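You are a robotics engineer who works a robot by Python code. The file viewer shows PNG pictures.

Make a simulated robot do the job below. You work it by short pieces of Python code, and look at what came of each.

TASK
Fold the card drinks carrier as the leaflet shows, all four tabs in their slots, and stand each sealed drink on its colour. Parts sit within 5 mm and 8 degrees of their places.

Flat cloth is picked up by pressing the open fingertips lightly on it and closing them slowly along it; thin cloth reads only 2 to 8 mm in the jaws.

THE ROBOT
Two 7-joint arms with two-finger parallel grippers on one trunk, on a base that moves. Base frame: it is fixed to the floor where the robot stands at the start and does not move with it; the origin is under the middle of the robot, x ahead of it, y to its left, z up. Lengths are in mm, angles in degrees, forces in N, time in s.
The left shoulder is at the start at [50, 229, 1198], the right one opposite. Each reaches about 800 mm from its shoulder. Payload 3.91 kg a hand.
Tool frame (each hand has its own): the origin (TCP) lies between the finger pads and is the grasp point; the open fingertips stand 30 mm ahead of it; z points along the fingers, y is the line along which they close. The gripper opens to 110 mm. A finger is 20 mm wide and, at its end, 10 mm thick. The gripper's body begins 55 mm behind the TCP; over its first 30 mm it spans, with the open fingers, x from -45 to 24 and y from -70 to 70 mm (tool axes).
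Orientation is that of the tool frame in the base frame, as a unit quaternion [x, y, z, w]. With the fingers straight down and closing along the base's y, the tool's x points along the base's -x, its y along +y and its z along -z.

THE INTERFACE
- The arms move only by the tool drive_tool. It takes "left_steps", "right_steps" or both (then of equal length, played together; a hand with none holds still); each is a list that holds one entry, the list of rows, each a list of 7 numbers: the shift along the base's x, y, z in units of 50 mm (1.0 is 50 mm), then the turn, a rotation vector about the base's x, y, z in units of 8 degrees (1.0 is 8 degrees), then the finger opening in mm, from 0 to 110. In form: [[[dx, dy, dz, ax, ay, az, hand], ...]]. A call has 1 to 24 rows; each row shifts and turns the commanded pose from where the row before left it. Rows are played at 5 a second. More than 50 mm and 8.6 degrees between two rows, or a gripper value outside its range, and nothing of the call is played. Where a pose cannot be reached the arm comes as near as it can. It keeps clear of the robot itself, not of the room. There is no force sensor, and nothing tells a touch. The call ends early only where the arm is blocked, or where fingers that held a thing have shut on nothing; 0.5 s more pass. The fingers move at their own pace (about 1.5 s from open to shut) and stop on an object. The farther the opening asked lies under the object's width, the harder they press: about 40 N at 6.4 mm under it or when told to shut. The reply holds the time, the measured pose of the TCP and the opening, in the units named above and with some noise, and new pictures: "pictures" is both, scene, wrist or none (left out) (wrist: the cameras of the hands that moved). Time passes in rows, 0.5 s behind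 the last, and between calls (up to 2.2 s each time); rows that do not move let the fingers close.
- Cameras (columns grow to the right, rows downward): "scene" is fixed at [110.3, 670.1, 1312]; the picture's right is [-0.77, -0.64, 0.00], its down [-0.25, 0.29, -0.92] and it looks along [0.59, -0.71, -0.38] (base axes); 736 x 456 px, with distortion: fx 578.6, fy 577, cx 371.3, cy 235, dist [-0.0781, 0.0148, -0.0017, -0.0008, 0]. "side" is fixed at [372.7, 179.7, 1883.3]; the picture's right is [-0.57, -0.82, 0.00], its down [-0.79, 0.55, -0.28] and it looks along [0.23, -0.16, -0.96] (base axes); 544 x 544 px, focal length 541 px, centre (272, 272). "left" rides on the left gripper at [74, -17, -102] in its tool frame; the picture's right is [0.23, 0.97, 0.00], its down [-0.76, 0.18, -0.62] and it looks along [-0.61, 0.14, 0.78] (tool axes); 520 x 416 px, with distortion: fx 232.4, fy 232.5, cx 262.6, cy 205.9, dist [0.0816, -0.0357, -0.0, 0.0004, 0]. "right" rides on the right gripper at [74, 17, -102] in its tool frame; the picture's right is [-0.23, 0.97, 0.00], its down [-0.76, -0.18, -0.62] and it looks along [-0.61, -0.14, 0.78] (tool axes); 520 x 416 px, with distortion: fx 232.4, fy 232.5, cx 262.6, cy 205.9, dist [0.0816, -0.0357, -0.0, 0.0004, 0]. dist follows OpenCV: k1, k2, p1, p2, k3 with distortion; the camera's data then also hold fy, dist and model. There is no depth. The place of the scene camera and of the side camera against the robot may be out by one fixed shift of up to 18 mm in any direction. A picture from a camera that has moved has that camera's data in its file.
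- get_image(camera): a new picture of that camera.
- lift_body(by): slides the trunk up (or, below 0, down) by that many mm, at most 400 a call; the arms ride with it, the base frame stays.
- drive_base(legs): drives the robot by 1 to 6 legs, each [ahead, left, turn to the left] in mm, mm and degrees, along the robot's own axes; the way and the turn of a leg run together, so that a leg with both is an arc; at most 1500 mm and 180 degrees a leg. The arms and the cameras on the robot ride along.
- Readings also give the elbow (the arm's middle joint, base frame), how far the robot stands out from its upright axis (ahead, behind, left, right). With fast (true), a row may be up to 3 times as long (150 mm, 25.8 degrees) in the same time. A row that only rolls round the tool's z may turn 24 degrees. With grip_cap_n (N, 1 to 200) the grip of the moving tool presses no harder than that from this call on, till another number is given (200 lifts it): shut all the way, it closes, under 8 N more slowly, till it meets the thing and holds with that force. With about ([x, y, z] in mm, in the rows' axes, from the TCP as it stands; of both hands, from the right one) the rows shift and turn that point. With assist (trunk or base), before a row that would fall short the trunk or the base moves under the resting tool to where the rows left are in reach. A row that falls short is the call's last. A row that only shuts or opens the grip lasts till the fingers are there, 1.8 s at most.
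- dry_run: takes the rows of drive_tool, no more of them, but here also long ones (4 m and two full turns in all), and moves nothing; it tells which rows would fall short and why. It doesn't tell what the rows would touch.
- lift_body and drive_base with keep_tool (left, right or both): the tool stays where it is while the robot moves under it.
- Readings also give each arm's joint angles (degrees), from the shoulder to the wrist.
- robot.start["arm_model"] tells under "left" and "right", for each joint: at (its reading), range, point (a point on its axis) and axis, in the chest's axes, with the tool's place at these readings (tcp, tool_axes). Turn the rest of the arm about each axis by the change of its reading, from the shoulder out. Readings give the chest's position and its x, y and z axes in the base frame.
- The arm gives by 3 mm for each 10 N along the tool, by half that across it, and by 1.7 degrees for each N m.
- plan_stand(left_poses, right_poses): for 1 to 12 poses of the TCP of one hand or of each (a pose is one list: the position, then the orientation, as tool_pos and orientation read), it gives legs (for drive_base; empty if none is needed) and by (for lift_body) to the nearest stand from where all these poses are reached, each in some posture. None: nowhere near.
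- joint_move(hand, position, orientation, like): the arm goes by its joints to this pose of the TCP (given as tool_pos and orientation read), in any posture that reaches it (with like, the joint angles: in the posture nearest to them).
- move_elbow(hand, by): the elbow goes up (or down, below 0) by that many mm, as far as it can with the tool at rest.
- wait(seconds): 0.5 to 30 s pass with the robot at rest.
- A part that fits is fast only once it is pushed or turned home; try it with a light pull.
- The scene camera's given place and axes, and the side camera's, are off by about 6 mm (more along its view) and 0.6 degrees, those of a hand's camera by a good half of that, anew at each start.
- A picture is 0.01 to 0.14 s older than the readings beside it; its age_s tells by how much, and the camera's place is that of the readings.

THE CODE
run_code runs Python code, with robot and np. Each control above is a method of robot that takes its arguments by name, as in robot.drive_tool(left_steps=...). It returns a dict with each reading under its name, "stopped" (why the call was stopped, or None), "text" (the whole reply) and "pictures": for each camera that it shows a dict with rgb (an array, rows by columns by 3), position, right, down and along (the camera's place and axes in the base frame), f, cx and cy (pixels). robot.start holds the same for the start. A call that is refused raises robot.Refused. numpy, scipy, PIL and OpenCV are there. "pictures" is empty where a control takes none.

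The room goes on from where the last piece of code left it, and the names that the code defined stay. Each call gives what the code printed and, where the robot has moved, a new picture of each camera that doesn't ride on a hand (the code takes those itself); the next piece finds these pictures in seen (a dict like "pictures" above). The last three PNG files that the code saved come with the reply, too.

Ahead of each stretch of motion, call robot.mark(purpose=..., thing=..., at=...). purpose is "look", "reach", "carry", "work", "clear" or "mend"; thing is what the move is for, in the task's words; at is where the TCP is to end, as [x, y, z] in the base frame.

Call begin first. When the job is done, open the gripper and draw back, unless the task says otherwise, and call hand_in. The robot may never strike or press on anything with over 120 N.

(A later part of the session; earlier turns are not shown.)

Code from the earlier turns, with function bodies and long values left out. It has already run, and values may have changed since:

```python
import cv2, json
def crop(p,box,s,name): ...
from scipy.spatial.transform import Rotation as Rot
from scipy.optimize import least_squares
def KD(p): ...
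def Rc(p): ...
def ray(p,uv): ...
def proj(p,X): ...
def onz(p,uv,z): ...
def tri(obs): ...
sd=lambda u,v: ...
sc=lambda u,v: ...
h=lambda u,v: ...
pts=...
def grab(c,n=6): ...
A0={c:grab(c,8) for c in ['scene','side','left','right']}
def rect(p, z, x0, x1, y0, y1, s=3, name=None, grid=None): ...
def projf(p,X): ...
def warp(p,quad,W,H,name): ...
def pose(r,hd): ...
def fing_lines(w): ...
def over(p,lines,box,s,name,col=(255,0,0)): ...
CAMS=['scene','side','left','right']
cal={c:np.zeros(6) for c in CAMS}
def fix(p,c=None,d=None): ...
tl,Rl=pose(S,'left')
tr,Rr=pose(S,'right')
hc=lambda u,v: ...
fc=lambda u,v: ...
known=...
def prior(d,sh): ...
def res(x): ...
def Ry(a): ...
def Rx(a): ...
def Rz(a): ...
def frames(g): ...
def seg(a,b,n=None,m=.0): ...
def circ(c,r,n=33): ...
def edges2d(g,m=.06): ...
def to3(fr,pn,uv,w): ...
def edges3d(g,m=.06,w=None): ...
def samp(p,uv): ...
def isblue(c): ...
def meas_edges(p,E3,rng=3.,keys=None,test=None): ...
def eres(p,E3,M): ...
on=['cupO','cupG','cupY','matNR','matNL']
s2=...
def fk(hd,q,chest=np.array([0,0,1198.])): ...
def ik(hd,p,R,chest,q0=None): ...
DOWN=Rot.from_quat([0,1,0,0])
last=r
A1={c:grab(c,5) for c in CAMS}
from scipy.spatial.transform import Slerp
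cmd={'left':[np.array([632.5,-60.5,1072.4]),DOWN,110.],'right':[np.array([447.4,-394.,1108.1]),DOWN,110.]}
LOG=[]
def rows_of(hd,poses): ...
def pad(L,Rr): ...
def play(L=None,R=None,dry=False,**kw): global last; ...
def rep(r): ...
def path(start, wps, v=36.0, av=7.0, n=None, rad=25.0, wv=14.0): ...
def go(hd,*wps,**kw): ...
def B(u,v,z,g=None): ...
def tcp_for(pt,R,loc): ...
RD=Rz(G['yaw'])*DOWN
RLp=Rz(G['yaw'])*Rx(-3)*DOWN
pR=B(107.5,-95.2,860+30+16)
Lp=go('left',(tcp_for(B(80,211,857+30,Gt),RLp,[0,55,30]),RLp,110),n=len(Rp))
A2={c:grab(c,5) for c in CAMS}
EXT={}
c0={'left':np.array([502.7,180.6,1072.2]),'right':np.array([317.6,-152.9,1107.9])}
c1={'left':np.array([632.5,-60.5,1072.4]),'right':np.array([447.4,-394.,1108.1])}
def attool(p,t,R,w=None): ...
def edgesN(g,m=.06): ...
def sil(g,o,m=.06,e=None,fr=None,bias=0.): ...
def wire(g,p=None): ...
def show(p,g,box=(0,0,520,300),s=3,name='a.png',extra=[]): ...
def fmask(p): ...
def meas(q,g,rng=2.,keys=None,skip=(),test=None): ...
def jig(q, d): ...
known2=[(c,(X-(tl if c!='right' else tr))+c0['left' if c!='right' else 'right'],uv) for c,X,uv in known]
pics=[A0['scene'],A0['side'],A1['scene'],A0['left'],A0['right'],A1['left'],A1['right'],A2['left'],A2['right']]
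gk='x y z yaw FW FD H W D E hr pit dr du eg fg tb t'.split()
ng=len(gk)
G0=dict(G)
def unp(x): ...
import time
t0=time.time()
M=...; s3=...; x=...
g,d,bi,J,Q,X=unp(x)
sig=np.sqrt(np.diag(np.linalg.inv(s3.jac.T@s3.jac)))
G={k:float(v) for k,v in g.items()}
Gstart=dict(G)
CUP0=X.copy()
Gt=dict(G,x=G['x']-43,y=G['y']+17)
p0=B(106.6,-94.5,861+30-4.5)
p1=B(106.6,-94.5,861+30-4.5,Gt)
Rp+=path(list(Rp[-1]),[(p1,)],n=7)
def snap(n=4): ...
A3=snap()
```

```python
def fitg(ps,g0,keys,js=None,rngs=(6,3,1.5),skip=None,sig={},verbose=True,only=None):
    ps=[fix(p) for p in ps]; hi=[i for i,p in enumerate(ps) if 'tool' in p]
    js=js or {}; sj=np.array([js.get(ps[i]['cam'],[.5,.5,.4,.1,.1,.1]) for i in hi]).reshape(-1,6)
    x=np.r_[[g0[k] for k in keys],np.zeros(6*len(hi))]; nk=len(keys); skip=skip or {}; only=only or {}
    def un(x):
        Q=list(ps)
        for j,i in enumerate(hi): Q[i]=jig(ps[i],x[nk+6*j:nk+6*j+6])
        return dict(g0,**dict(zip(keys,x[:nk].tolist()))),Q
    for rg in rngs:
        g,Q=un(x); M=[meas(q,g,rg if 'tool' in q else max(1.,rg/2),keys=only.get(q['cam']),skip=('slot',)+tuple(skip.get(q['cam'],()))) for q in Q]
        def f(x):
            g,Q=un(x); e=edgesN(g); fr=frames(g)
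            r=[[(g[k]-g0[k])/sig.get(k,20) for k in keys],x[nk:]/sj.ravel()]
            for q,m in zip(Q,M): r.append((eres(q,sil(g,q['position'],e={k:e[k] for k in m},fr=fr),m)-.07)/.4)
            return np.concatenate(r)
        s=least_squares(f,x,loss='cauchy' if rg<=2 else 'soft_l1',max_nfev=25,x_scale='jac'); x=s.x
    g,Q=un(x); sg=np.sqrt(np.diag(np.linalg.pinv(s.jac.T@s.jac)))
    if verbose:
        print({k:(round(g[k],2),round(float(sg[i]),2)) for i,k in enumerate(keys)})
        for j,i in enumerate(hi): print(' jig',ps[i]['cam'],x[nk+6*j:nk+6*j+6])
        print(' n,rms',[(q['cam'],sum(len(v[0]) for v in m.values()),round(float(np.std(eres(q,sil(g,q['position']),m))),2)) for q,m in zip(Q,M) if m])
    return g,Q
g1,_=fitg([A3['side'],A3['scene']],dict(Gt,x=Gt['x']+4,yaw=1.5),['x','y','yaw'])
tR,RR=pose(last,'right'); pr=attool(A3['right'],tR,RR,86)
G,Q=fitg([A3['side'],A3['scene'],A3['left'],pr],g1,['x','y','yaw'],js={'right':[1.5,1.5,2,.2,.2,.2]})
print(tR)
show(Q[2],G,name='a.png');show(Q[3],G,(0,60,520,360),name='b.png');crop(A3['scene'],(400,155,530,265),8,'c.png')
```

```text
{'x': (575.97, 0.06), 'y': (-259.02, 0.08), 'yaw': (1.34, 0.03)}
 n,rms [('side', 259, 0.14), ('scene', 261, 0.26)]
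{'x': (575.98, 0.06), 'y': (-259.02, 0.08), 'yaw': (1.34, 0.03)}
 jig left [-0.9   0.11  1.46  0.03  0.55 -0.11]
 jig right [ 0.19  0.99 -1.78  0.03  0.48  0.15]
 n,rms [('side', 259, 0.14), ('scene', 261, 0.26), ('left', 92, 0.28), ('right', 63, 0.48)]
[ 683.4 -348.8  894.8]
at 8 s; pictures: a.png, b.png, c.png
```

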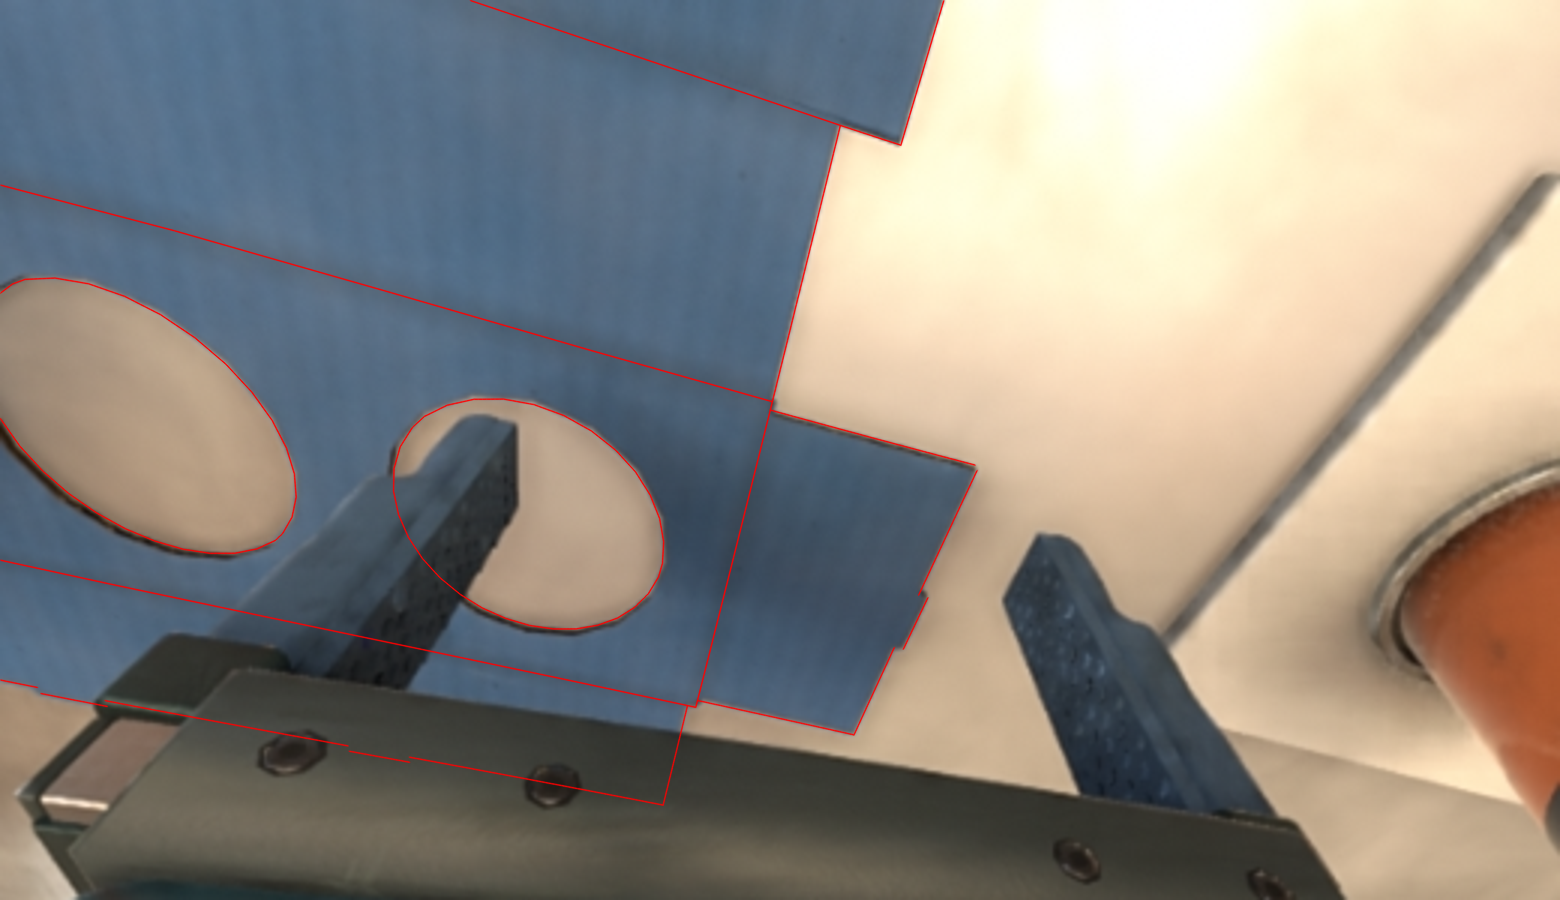

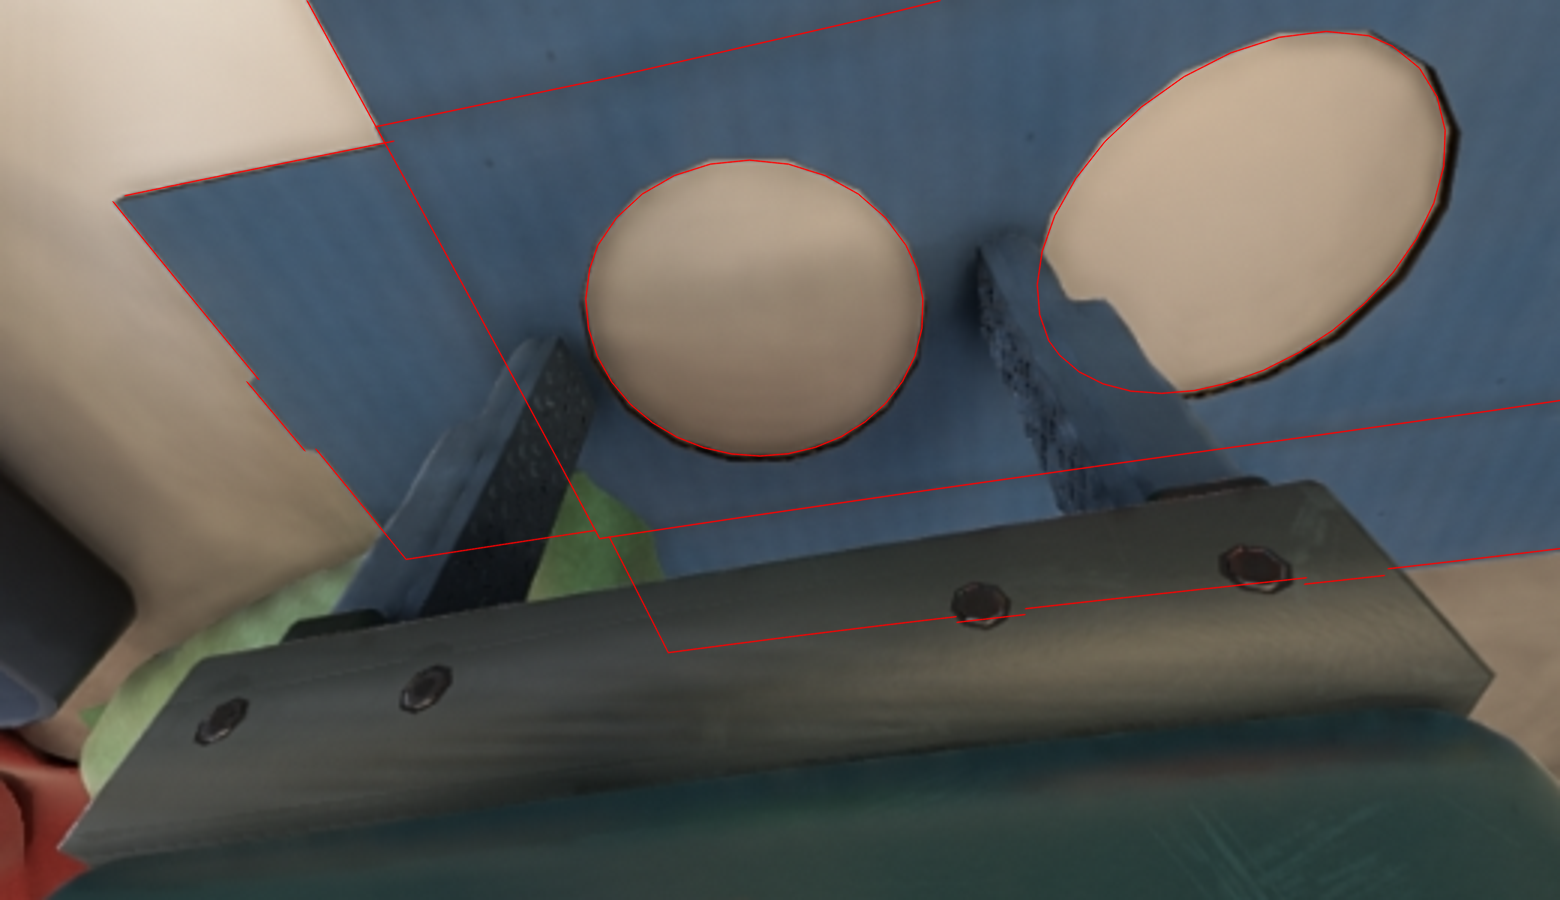

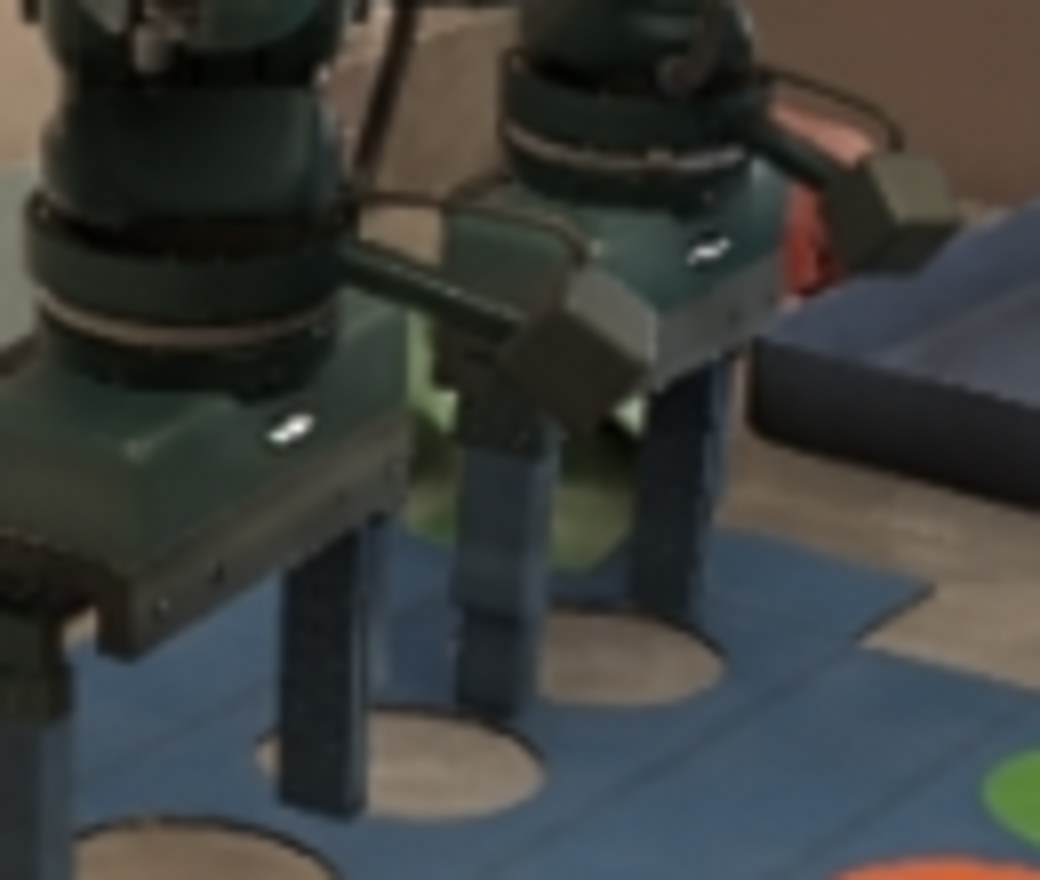

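```python
_edgesN=edgesN
def edgesN(g,m=.06):
    e=_edgesN(g,m); N=16; ph=g.get('ph',0.)*np.pi/N
    th=np.arange(N+1)*2*np.pi/N+ph; V=np.c_[np.cos(th),np.sin(th)]/np.cos(np.pi/N); nr=np.c_[np.cos(th+np.pi/N),np.sin(th+np.pi/N)]
    if m>0: U=np.stack([V[:-1]*.75+V[1:]*.25,V[:-1]*.25+V[1:]*.75],1).reshape(-1,2); nr=np.repeat(nr[:-1],2,0)
    else: U=V
    for i in(-1,0,1): e[f'hole{i}']=('deck',U*g['hr']+[g['hu'],i*g['pit']],-nr)
    return e
for ph in(0,1):
    gg,_=fitg([pr],dict(G,ph=ph),['hr'],js={'right':[1.5,1.5,2,.3,.3,.3]})
pics=[A0['scene'],A0['side'],A1['scene'],A3['scene'],A3['side'],A0['left'],A0['right'],A1['left'],A1['right'],A2['left'],A2['right'],A3['left'],pr]
moved=[0,0,0,1,1,0,0,0,0,0,0,1,1]
gk='x y z yaw FW FD H W D E hr pit dr du eg fg tb t x2 y2 yaw2'.split(); ng=len(gk)
def BA(ph,fsig=1e-3):
    Gb=dict(Gstart,x2=G['x'],y2=G['y'],yaw2=G['yaw'],ph=ph)
    x=np.r_[np.concatenate([cal[c] for c in CAMS]),s3.x[24:27],[Gb[k] for k in gk],np.zeros(4),np.zeros(48),CUP0.ravel(),0,0,0]
    SJ=np.tile([.5,.5,.4,.1,.1,.1],(8,1)); SJ[7]=[.8,.8,1,.2,.2,.2]
    def unp(x):
        g=dict(Gb,**dict(zip(gk,x[27:27+ng].tolist()))); g['F']=g['E']; g['hu']=g['D']/2; gs=[g,dict(g,x=g['x2'],y=g['y2'],yaw=g['yaw2'])]
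        d=x[:24].reshape(4,6); bi=x[27+ng:31+ng]; J=x[31+ng:79+ng].reshape(8,6)
        Q=[fix(p,None,d[CAMS.index(p['cam'])]) for p in pics]; Q=Q[:5]+[jig(q,j) for q,j in zip(Q[5:],J)]
        for q in Q[5:]: k=1+x[-3+(q['cam']=='right')]/100; q['f']*=k;q['fy']*=k
        return gs,d,bi,J,Q,x[79+ng:-3].reshape(-1,3)
    for it in range(2):
        gs,d,bi,J,Q,X=unp(x); M=[meas(q,gs[mv],2.5 if it==0 else 1.5,skip=('slot',)) for q,mv in zip(Q,moved)]
        def f(x):
            gs,d,bi,J,Q,X=unp(x); g=gs[0]; e=edgesN(g); fr=[frames(a) for a in gs]; Q0=dict(scene=Q[0],side=Q[1],left=Q[5],right=Q[6])
            r=[prior(d,x[24:27]),[(g[k]-Gb[k])/(5 if k!='t' else .3) for k in gk],(J/SJ).ravel(),bi/.3,(J[4]-J[6])/SJ[0]*3,x[-3:-1]/fsig,x[-1:]/.5]
            Qk={c:fix(A0[c],None,d[i]) for i,c in enumerate(CAMS)}
            for i,c in enumerate(('left','right')): Qk[c]['f']*=1+x[-3+i]/100; Qk[c]['fy']*=1+x[-3+i]/100
            for c,Xk,uv in known2: r.append((projf(Qk[c],Xk-[0,0,x[-1]])[0]-uv)/.6)
            for k,Xk in zip(on,X):
                for c,uv in pts[k]: r.append((projf(Q0[c],Xk)[0]-uv)/.6)
            r.append((X[:3,2]-X[:3,2].mean())/.3); r.append([(X[3,2]-X[4,2])/.3])
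            for q,m,mv in zip(Q,M,moved): r.append((eres(q,sil(g,q['position'],e={k:e[k] for k in m},fr=fr[mv]),m)+bi[CAMS.index(q['cam'])])/.3)
            return np.concatenate(r)
        s=least_squares(f,x,loss='soft_l1',max_nfev=12,x_scale='jac'); x=s.x
    gs,d,bi,J,Q,X=unp(x)
    print(s.cost,'\n',d,bi,'\n',J,'\n',X,x[-3:],{k:round(gs[0][k],2) for k in gk})
    print([float(np.std(eres(q,sil(gs[mv],q['position']),m)).round(2)) for q,m,mv in zip(Q,M,moved)])
    return gs,d,X,Q,J
o1=BA(0.); o2=BA(0.,1.)
```

```text
{'hr': (36.09, 0.09)}
 jig right [ 0.15  0.95 -1.59  0.11  0.43  0.16]
 n,rms [('right', 60, 0.24)]
{'hr': (36.09, 0.09)}
 jig right [ 0.14  0.95 -1.59  0.12  0.42  0.16]
 n,rms [('right', 60, 0.29)]
311.44068037843624 
 [[ -2.29 -13.09   1.11   0.54   0.04  -0.71]
 [  4.19  -8.75  -6.37  -0.22   0.1   -0.49]
 [  0.76  -1.    -1.6    0.33   0.     0.09]
 [  3.18  -0.25   2.91   0.31   0.19   0.01]] [-0.02 -0.13 -0.1  -0.07] 
 [[ 0.53 -0.17  0.14 -0.09 -0.07  0.07]
 [ 0.57 -0.3   0.14 -0.03 -0.08 -0.04]
 [-0.1  -0.07  0.07 -0.02 -0.11  0.06]
 [ 0.33 -0.56  0.41  0.08  0.03 -0.07]
 [-0.51 -0.25 -0.35  0.04  0.2  -0.1 ]
 [-0.44  0.81 -0.2  -0.02  0.02  0.22]
 [-0.75 -0.06  0.66  0.03  0.22 -0.09]
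 [ 0.13  0.74 -1.67  0.05  0.5   0.09]] 
 [[613.85  83.24 958.35]
 [616.01 332.86 958.29]
 [613.8  207.14 958.35]
 [544.36  19.96 867.56]
 [544.43 394.45 867.58]] [ 0.   -0.   -0.02] {'x': 612.89, 'y': -276.7, 'z': 861.0, 'yaw': 3.04, 'FW': 162.15, 'FD': 118.13, 'H': 53.58, 'W': 150.13, 'D': 105.8, 'E': 53.41, 'hr': 36.04, 'pit': 95.09, 'dr': 40.8, 'du': 53.78, 'eg': 3.33, 'fg': 2.79, 'tb': 2.83, 't': 3.12, 'x2': 576.1, 'y2': -259.24, 'yaw2': 1.32}
[0.24, 0.11, 0.24, 0.26, 0.11, 0.1, 0.09, 0.11, 0.12, 0.17, 0.14, 0.17, 0.18]
312.7230979259769 
 [[ -2.3  -13.12   1.04   0.54   0.04  -0.71]
 [  4.2   -8.77  -6.43  -0.22   0.09  -0.49]
 [  0.8   -1.02  -1.72   0.32  -0.01   0.09]
 [  3.18  -0.24   2.99   0.31   0.19   0.01]] [-0.02 -0.13 -0.11 -0.07] 
 [[ 0.49 -0.17  0.15 -0.09 -0.07  0.07]
 [ 0.6  -0.32  0.13 -0.03 -0.08 -0.04]
 [-0.12 -0.06  0.08 -0.02 -0.11  0.06]
 [ 0.35 -0.55  0.39  0.07  0.03 -0.07]
 [-0.51 -0.25 -0.38  0.04  0.19 -0.1 ]
 [-0.45  0.78 -0.19 -0.02  0.02  0.22]
 [-0.75 -0.06  0.63  0.03  0.21 -0.1 ]
 [ 0.12  0.73 -1.66  0.04  0.5   0.09]] 
 [[613.86  83.24 958.34]
 [616.03 332.88 958.28]
 [613.81 207.14 958.34]
 [544.39  19.95 867.52]
 [544.47 394.45 867.54]] [ 0.06 -0.04 -0.02] {'x': 612.88, 'y': -276.71, 'z': 861.0, 'yaw': 3.04, 'FW': 162.16, 'FD': 118.14, 'H': 53.59, 'W': 150.15, 'D': 105.82, 'E': 53.4, 'hr': 36.04, 'pit': 95.09, 'dr': 40.8, 'du': 53.79, 'eg': 3.33, 'fg': 2.8, 'tb': 2.82, 't': 3.14, 'x2': 576.09, 'y2': -259.24, 'yaw2': 1.32}
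[0.24, 0.11, 0.24, 0.26, 0.11, 0.11, 0.09, 0.11, 0.11, 0.17, 0.14, 0.18, 0.18]
at 8 s; pictures: none, as the robot has not moved
```

```python
gs,d,X,Q,J=o1
for i,c in enumerate(CAMS): cal[c]=d[i].copy()
G=dict(gs[1]); G['t']=3.; CUP0=X.copy()
RLp=Rz(G['yaw'])*Rx(-3)*DOWN
p=tcp_for(B(80,G['W']+G['E']+2.5,859.2),RLp,[0,55,30])
robot.mark(purpose='reach',thing='left end flap of the carrier',at=p.tolist())
play(go('left',(p+[0,1,10],RLp),(p,),n=5))
A4=snap()
g,Q=fitg([A4['side'],A4['scene'],A4['left']],G,['x','y','yaw'],js={'left':[1,1,1,.2,.2,.2]})
def fl(q): t,R,w=q['tool']; return [t+R.apply(l) for l in fing_lines(w)]
show(Q[2],g,name='a.png');crop(A4['left'],(290,140,410,260),10,'b.png');show(A4['scene'],g,(340,215,440,295),12,'c.png',fl(A4['left']));
```

```text
left cmd [ 652.56 -104.75  892.04] err [-1.46 -1.75  1.96] fk err [-0.33 -0.53 -0.6 ] rot [0.25 0.04 0.05] w 110.0 q [  91.3   26.4 -114.2   79.7  -82.4   64.9 -127.6]
right cmd [ 681.29 -348.26  886.5 ] err [ 2.11 -0.54  8.2 ] fk err [ 2.46 -0.11  5.67] rot [ 0.13 -0.68 -0.03] w 85.9 q [  75.3   19.8  -87.    67.5 -102.5   82.5 -134.9]
t 10.2 chest [127.7, -241.4, 1199.1] [-418.0, 85.0]
left cam rep - cmd [ 0.46 -3.21  0.71]
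right cam rep - cmd [ 1.   -2.14  7.1 ]
{'x': (575.99, 0.06), 'y': (-259.22, 0.08), 'yaw': (1.36, 0.03)}
 jig left [-0.63 -0.52  1.24  0.11  0.24  0.18]
 n,rms [('side', 253, 0.11), ('scene', 239, 0.24), ('left', 62, 0.09)]
at 10 s; pictures: scene, side, a.png, b.png, c.png
```

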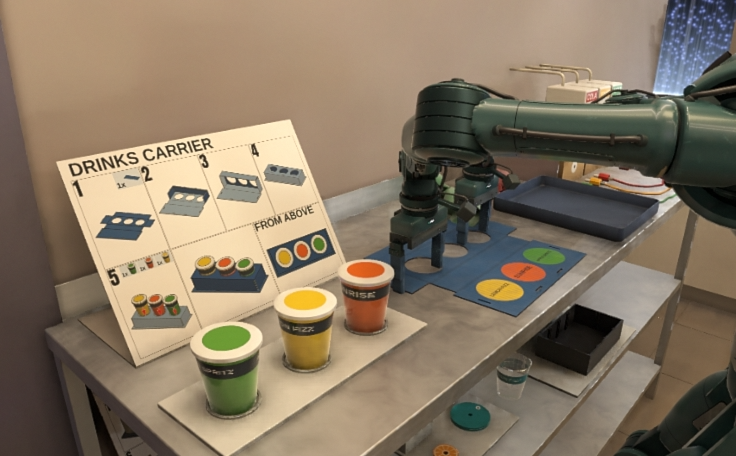

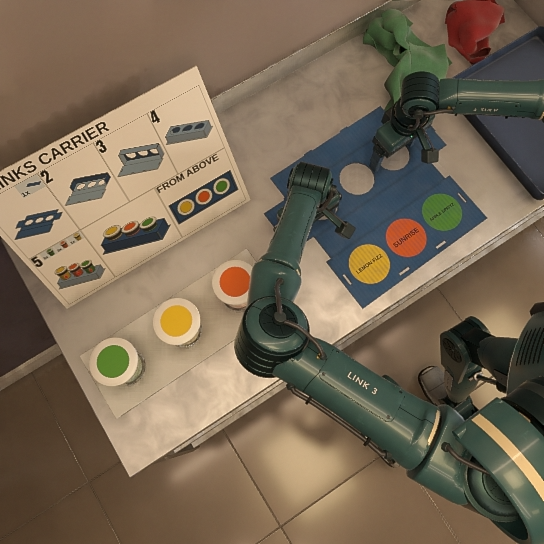

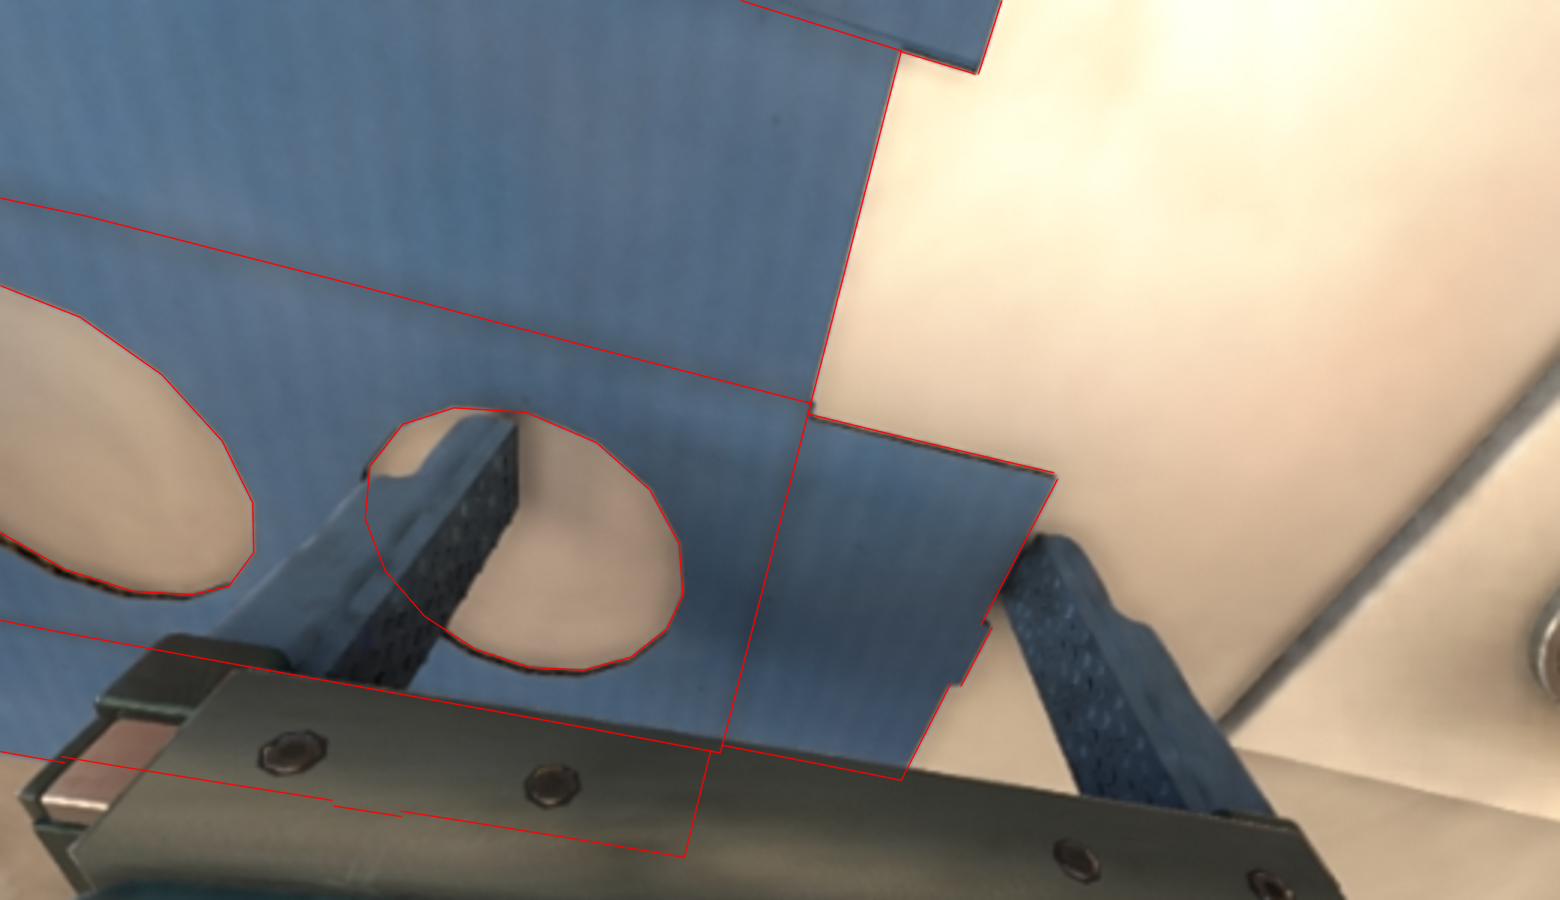

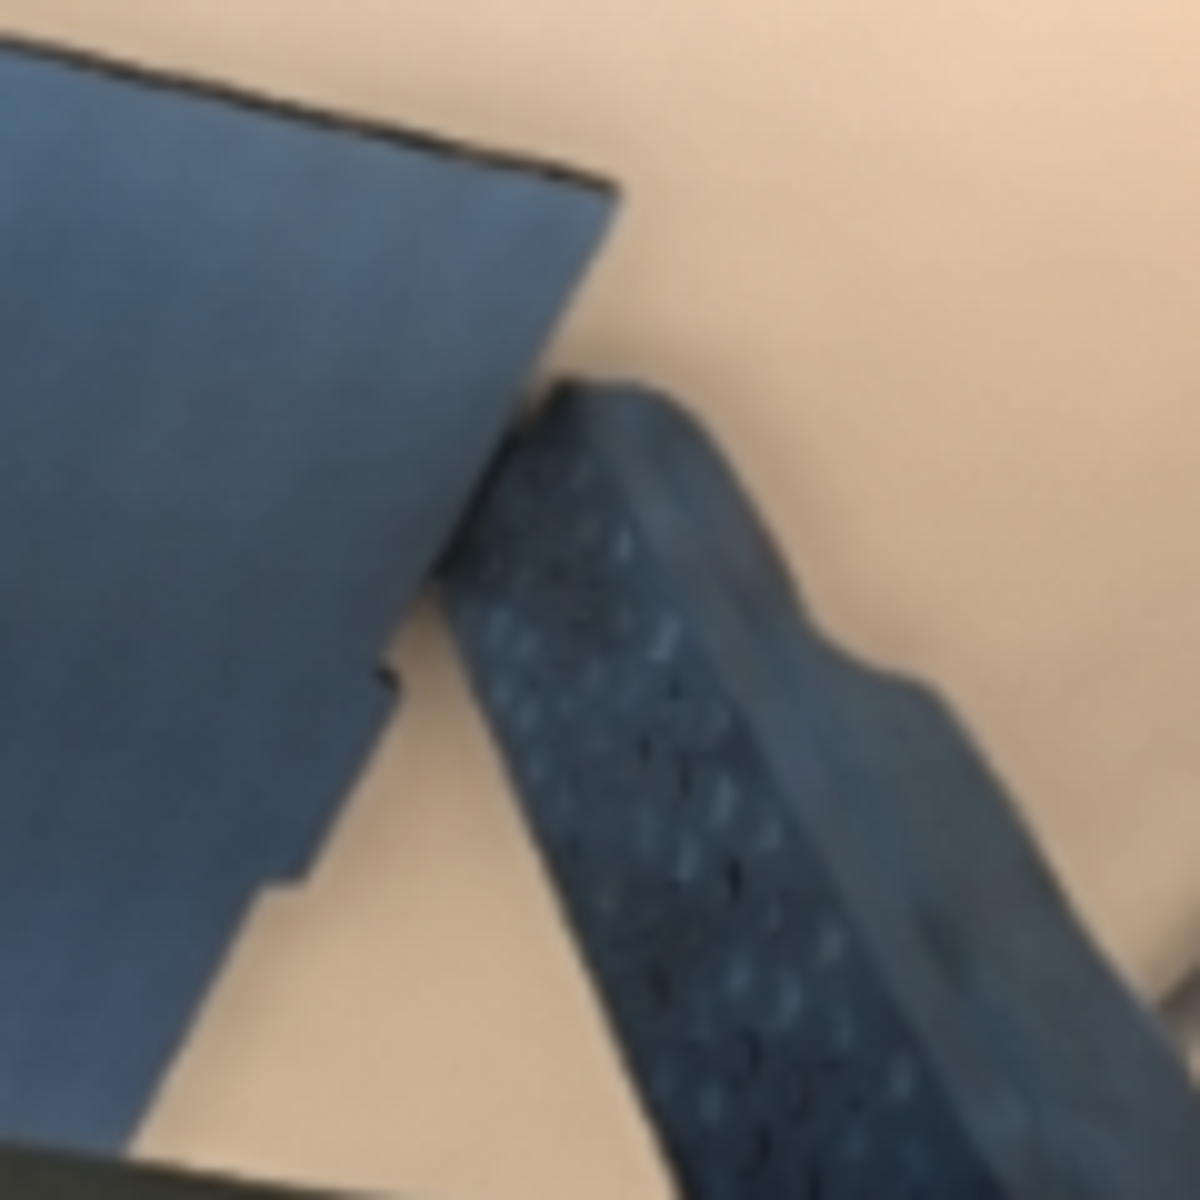

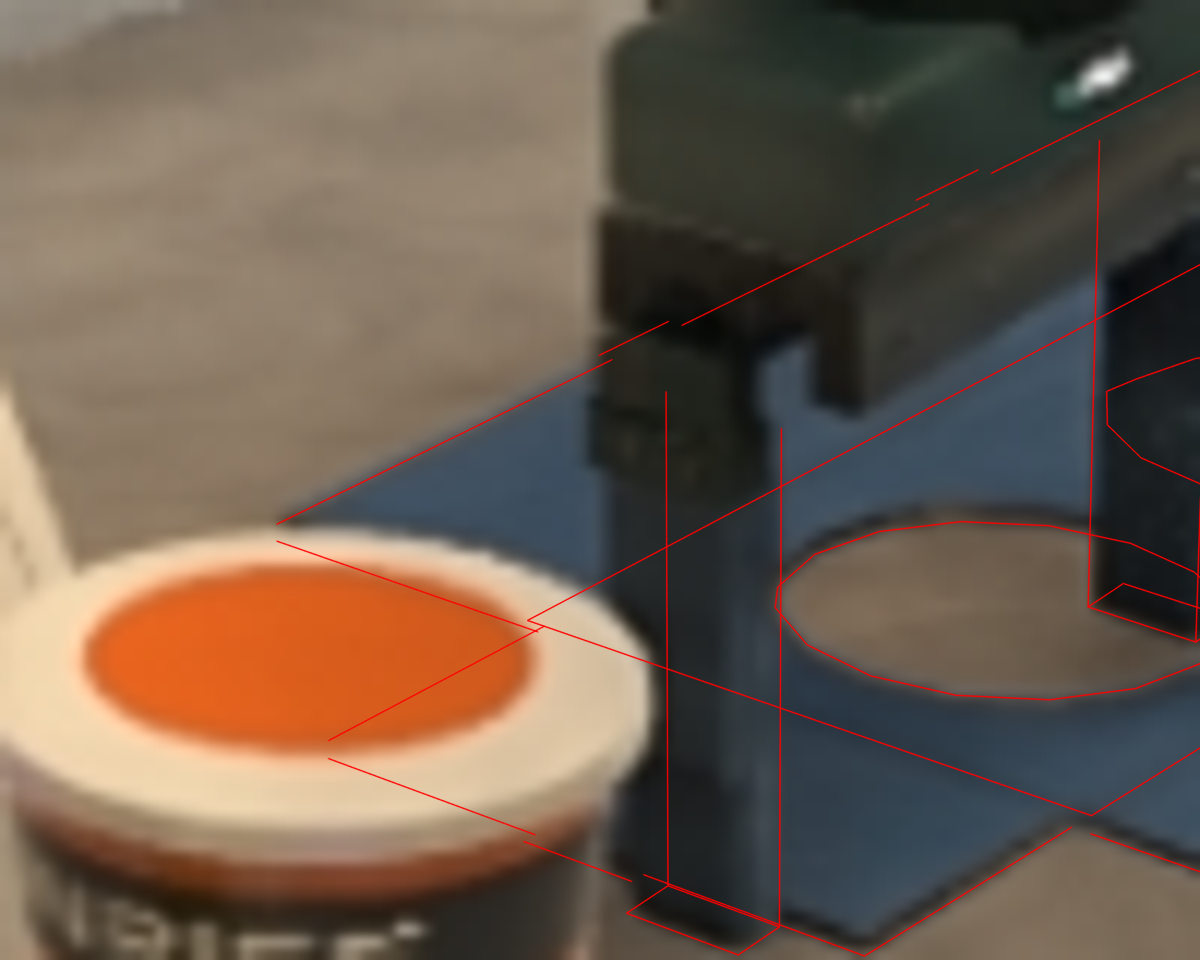

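```python
p=tcp_for(B(80,G['W']+G['E']+1.6,857.4),RLp,[0,55,30]); p2=tcp_for(B(80,G['W']+G['E']-1.2,857.4),RLp,[0,55,30])
robot.mark(purpose='work',thing='left end flap of the carrier (fold up)',at=p2.tolist())
play([(p,RLp,110),(p2,RLp,110)])
A5=snap()
g,Q=fitg([A5['side'],A5['scene'],A5['left']],G,['x','y','yaw'],js={'left':[1.5,1.5,1.5,.3,.3,.3]})
show(Q[2],g,name='a.png');crop(A5['left'],(290,140,410,260),10,'b.png')
```

```text
left cmd [ 652.64 -108.45  890.24] err [-0.34  1.55  2.36] fk err [0.76 2.48 0.86] rot [ 0.83 -0.18  0.06] w 110.1 q [  91.3   25.9 -114.3   79.3  -82.7   65.2 -127.1]
right cmd [ 681.29 -348.26  886.5 ] err [ 1.81 -0.44  8.3 ] fk err [2.68 0.13 5.67] rot [ 0.13 -0.68 -0.03] w 85.9 q [  75.3   19.8  -87.    67.5 -102.5   82.4 -134.9]
t 10.9 chest [127.5, -241.3, 1199.2] [-418.0, 85.0]
left cam rep - cmd [ 0.47 -1.71  2.11]
right cam rep - cmd [ 0.7  -1.94  7.2 ]
{'x': (575.69, 0.06), 'y': (-258.98, 0.08), 'yaw': (1.32, 0.03)}
 jig left [-0.36  2.97  2.34  0.66  0.44  0.32]
 n,rms [('side', 254, 0.11), ('scene', 239, 0.25), ('left', 60, 0.09)]
at 11 s; pictures: scene, side, a.png, b.png
```

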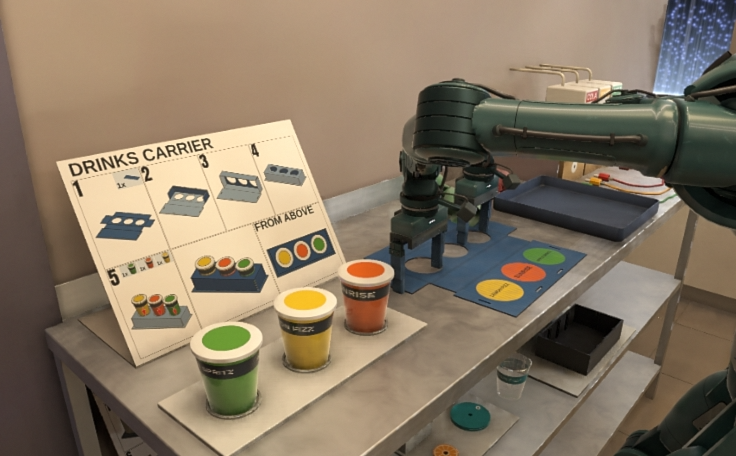

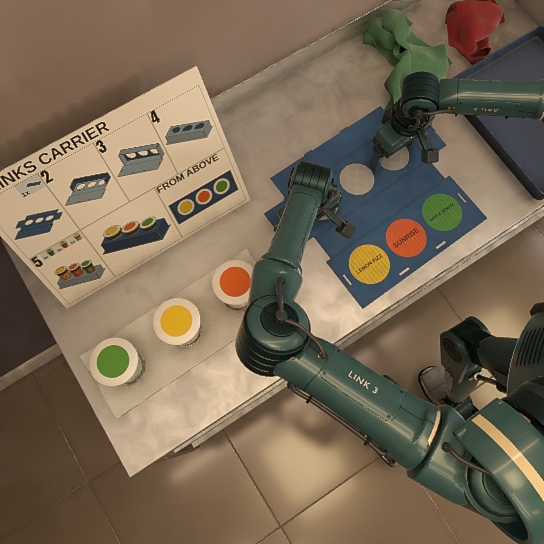

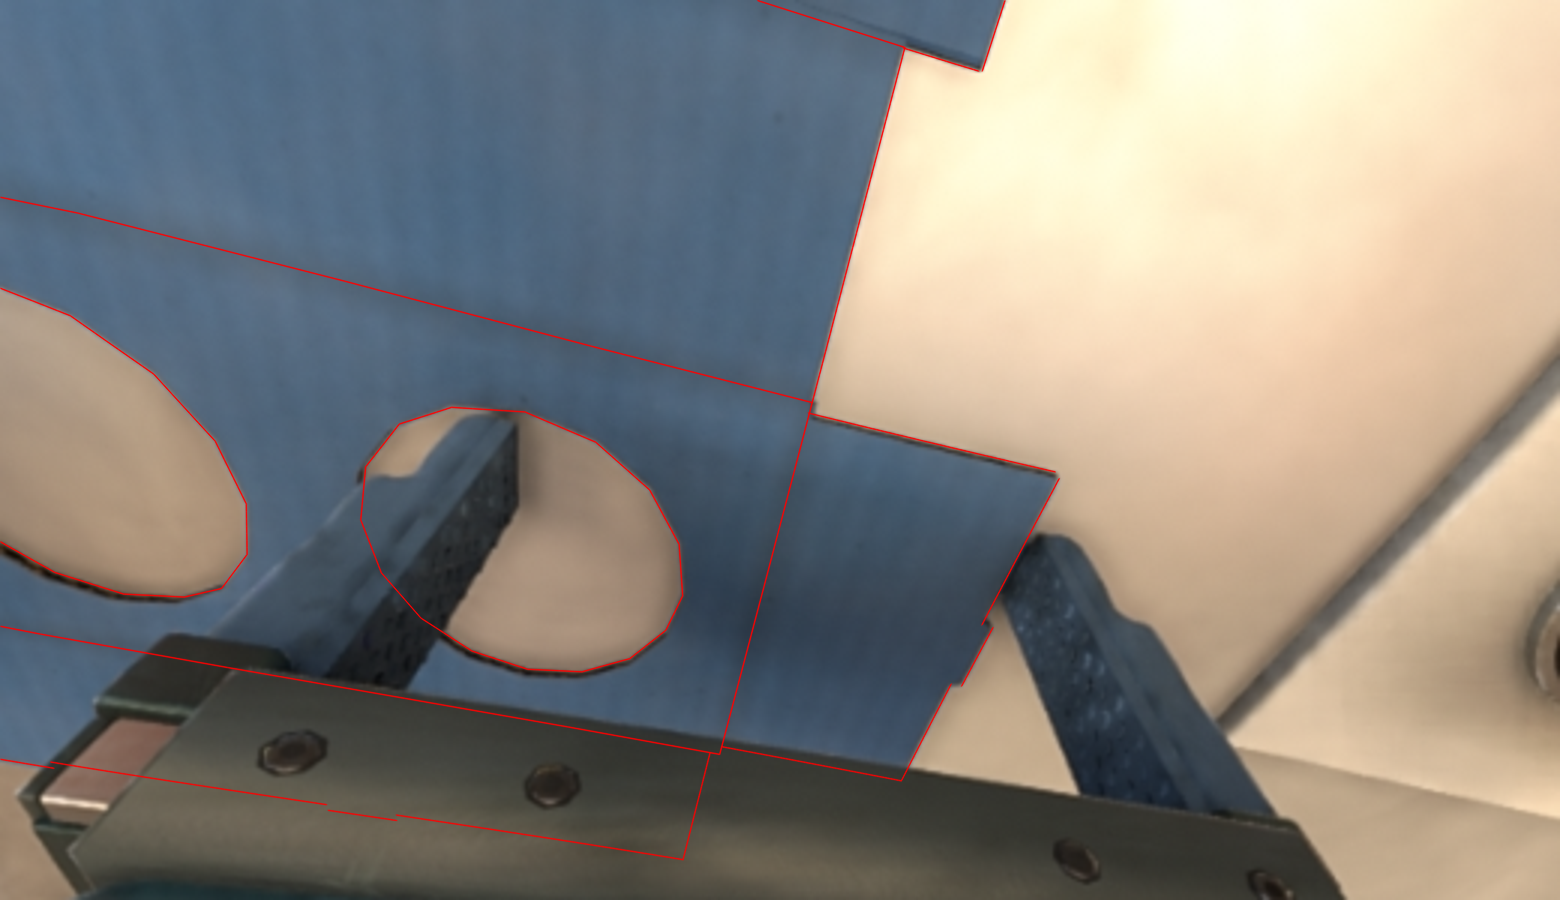

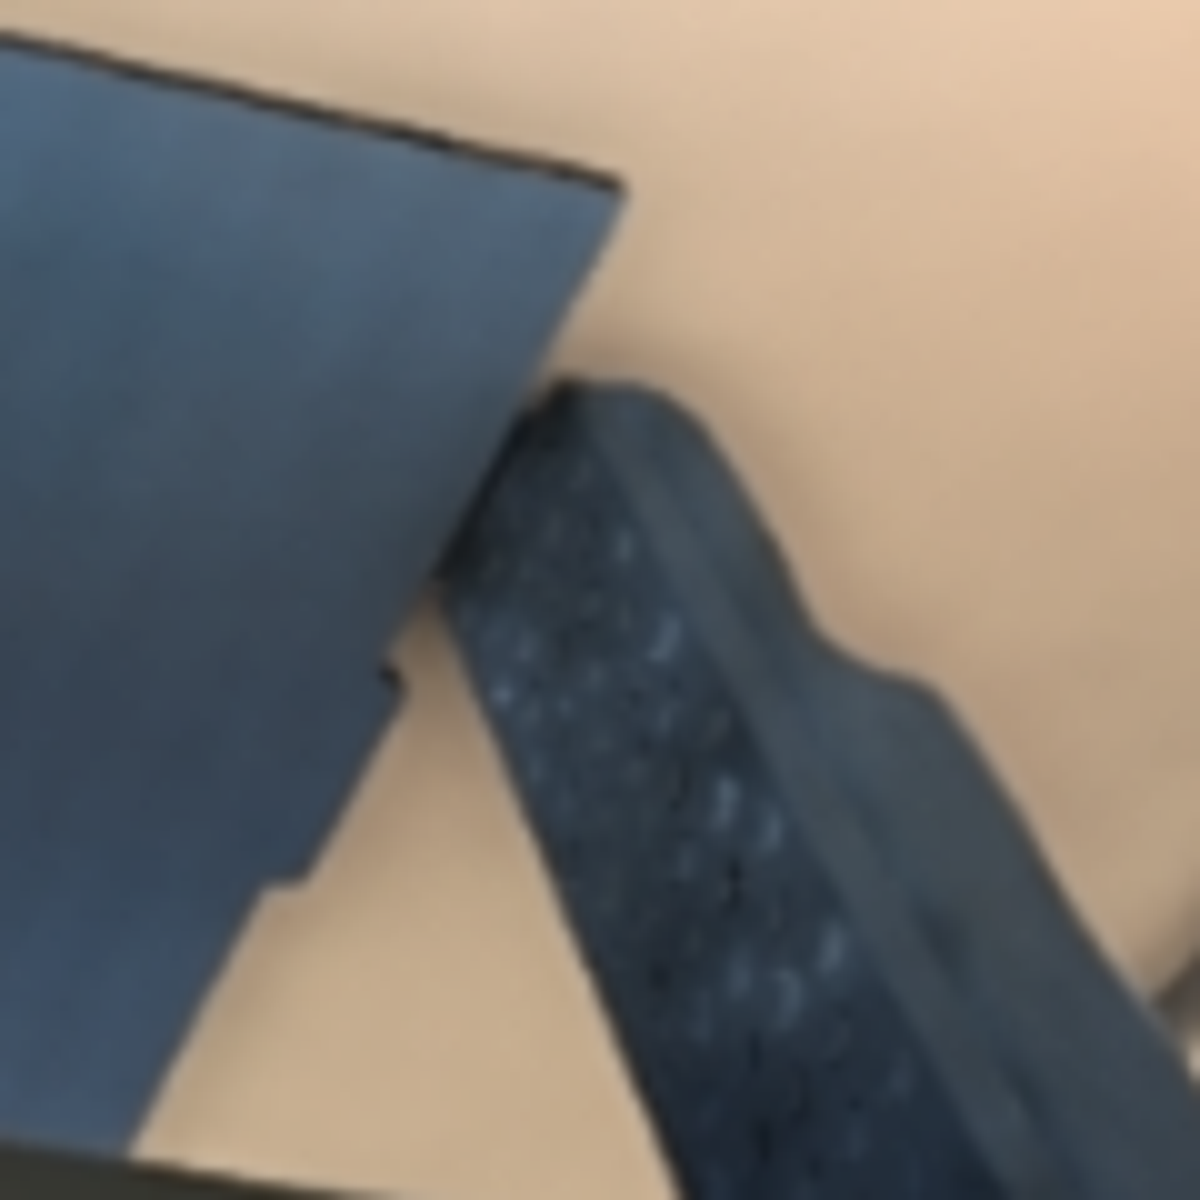

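```python
G.update(x=575.8,y=-259.1,yaw=1.33)
def arcL(th,rho,u=80,R=None):
    R=R or RLp; th=np.radians(th)
    return (tcp_for(B(u,G['W']+rho*np.cos(th),859.0+rho*np.sin(th)),R,[0,55,30]),R,110)
Lp=[arcL(t,G['E']-2.2) for t in(0,0,2,5,9,14,20,27,34,40)]
robot.mark(purpose='work',thing='left end flap of the carrier (fold up)',at=Lp[-1][0].tolist())
play(Lp)
A6=snap()
show(A6['left'],dict(G,dL=40),name='a.png');crop(A6['left'],(230,90,430,270),7,'b.png')
```

```text
left cmd [ 652.61 -121.27  924.75] err [-0.81  0.67 -1.05] fk err [ 0.41  0.99 -1.87] rot [0.25 0.04 0.05] w 110.1 q [  94.1   25.4 -112.4   80.7  -80.9   68.1 -125.9]
right cmd [ 681.29 -348.26  886.5 ] err [ 1.61 -0.74  8.3 ] fk err [2.13 0.35 5.77] rot [ 0.13 -0.68 -0.03] w 85.9 q [  75.3   19.8  -87.    67.6 -102.5   82.5 -134.9]
t 13.4 chest [127.7, -241.4, 1199.1] [-418.0, 85.0]
left cam rep - cmd [ 1.1  -2.08 -1.2 ]
right cam rep - cmd [ 0.7  -2.24  7.3 ]
at 13 s; pictures: scene, side, a.png, b.png
```

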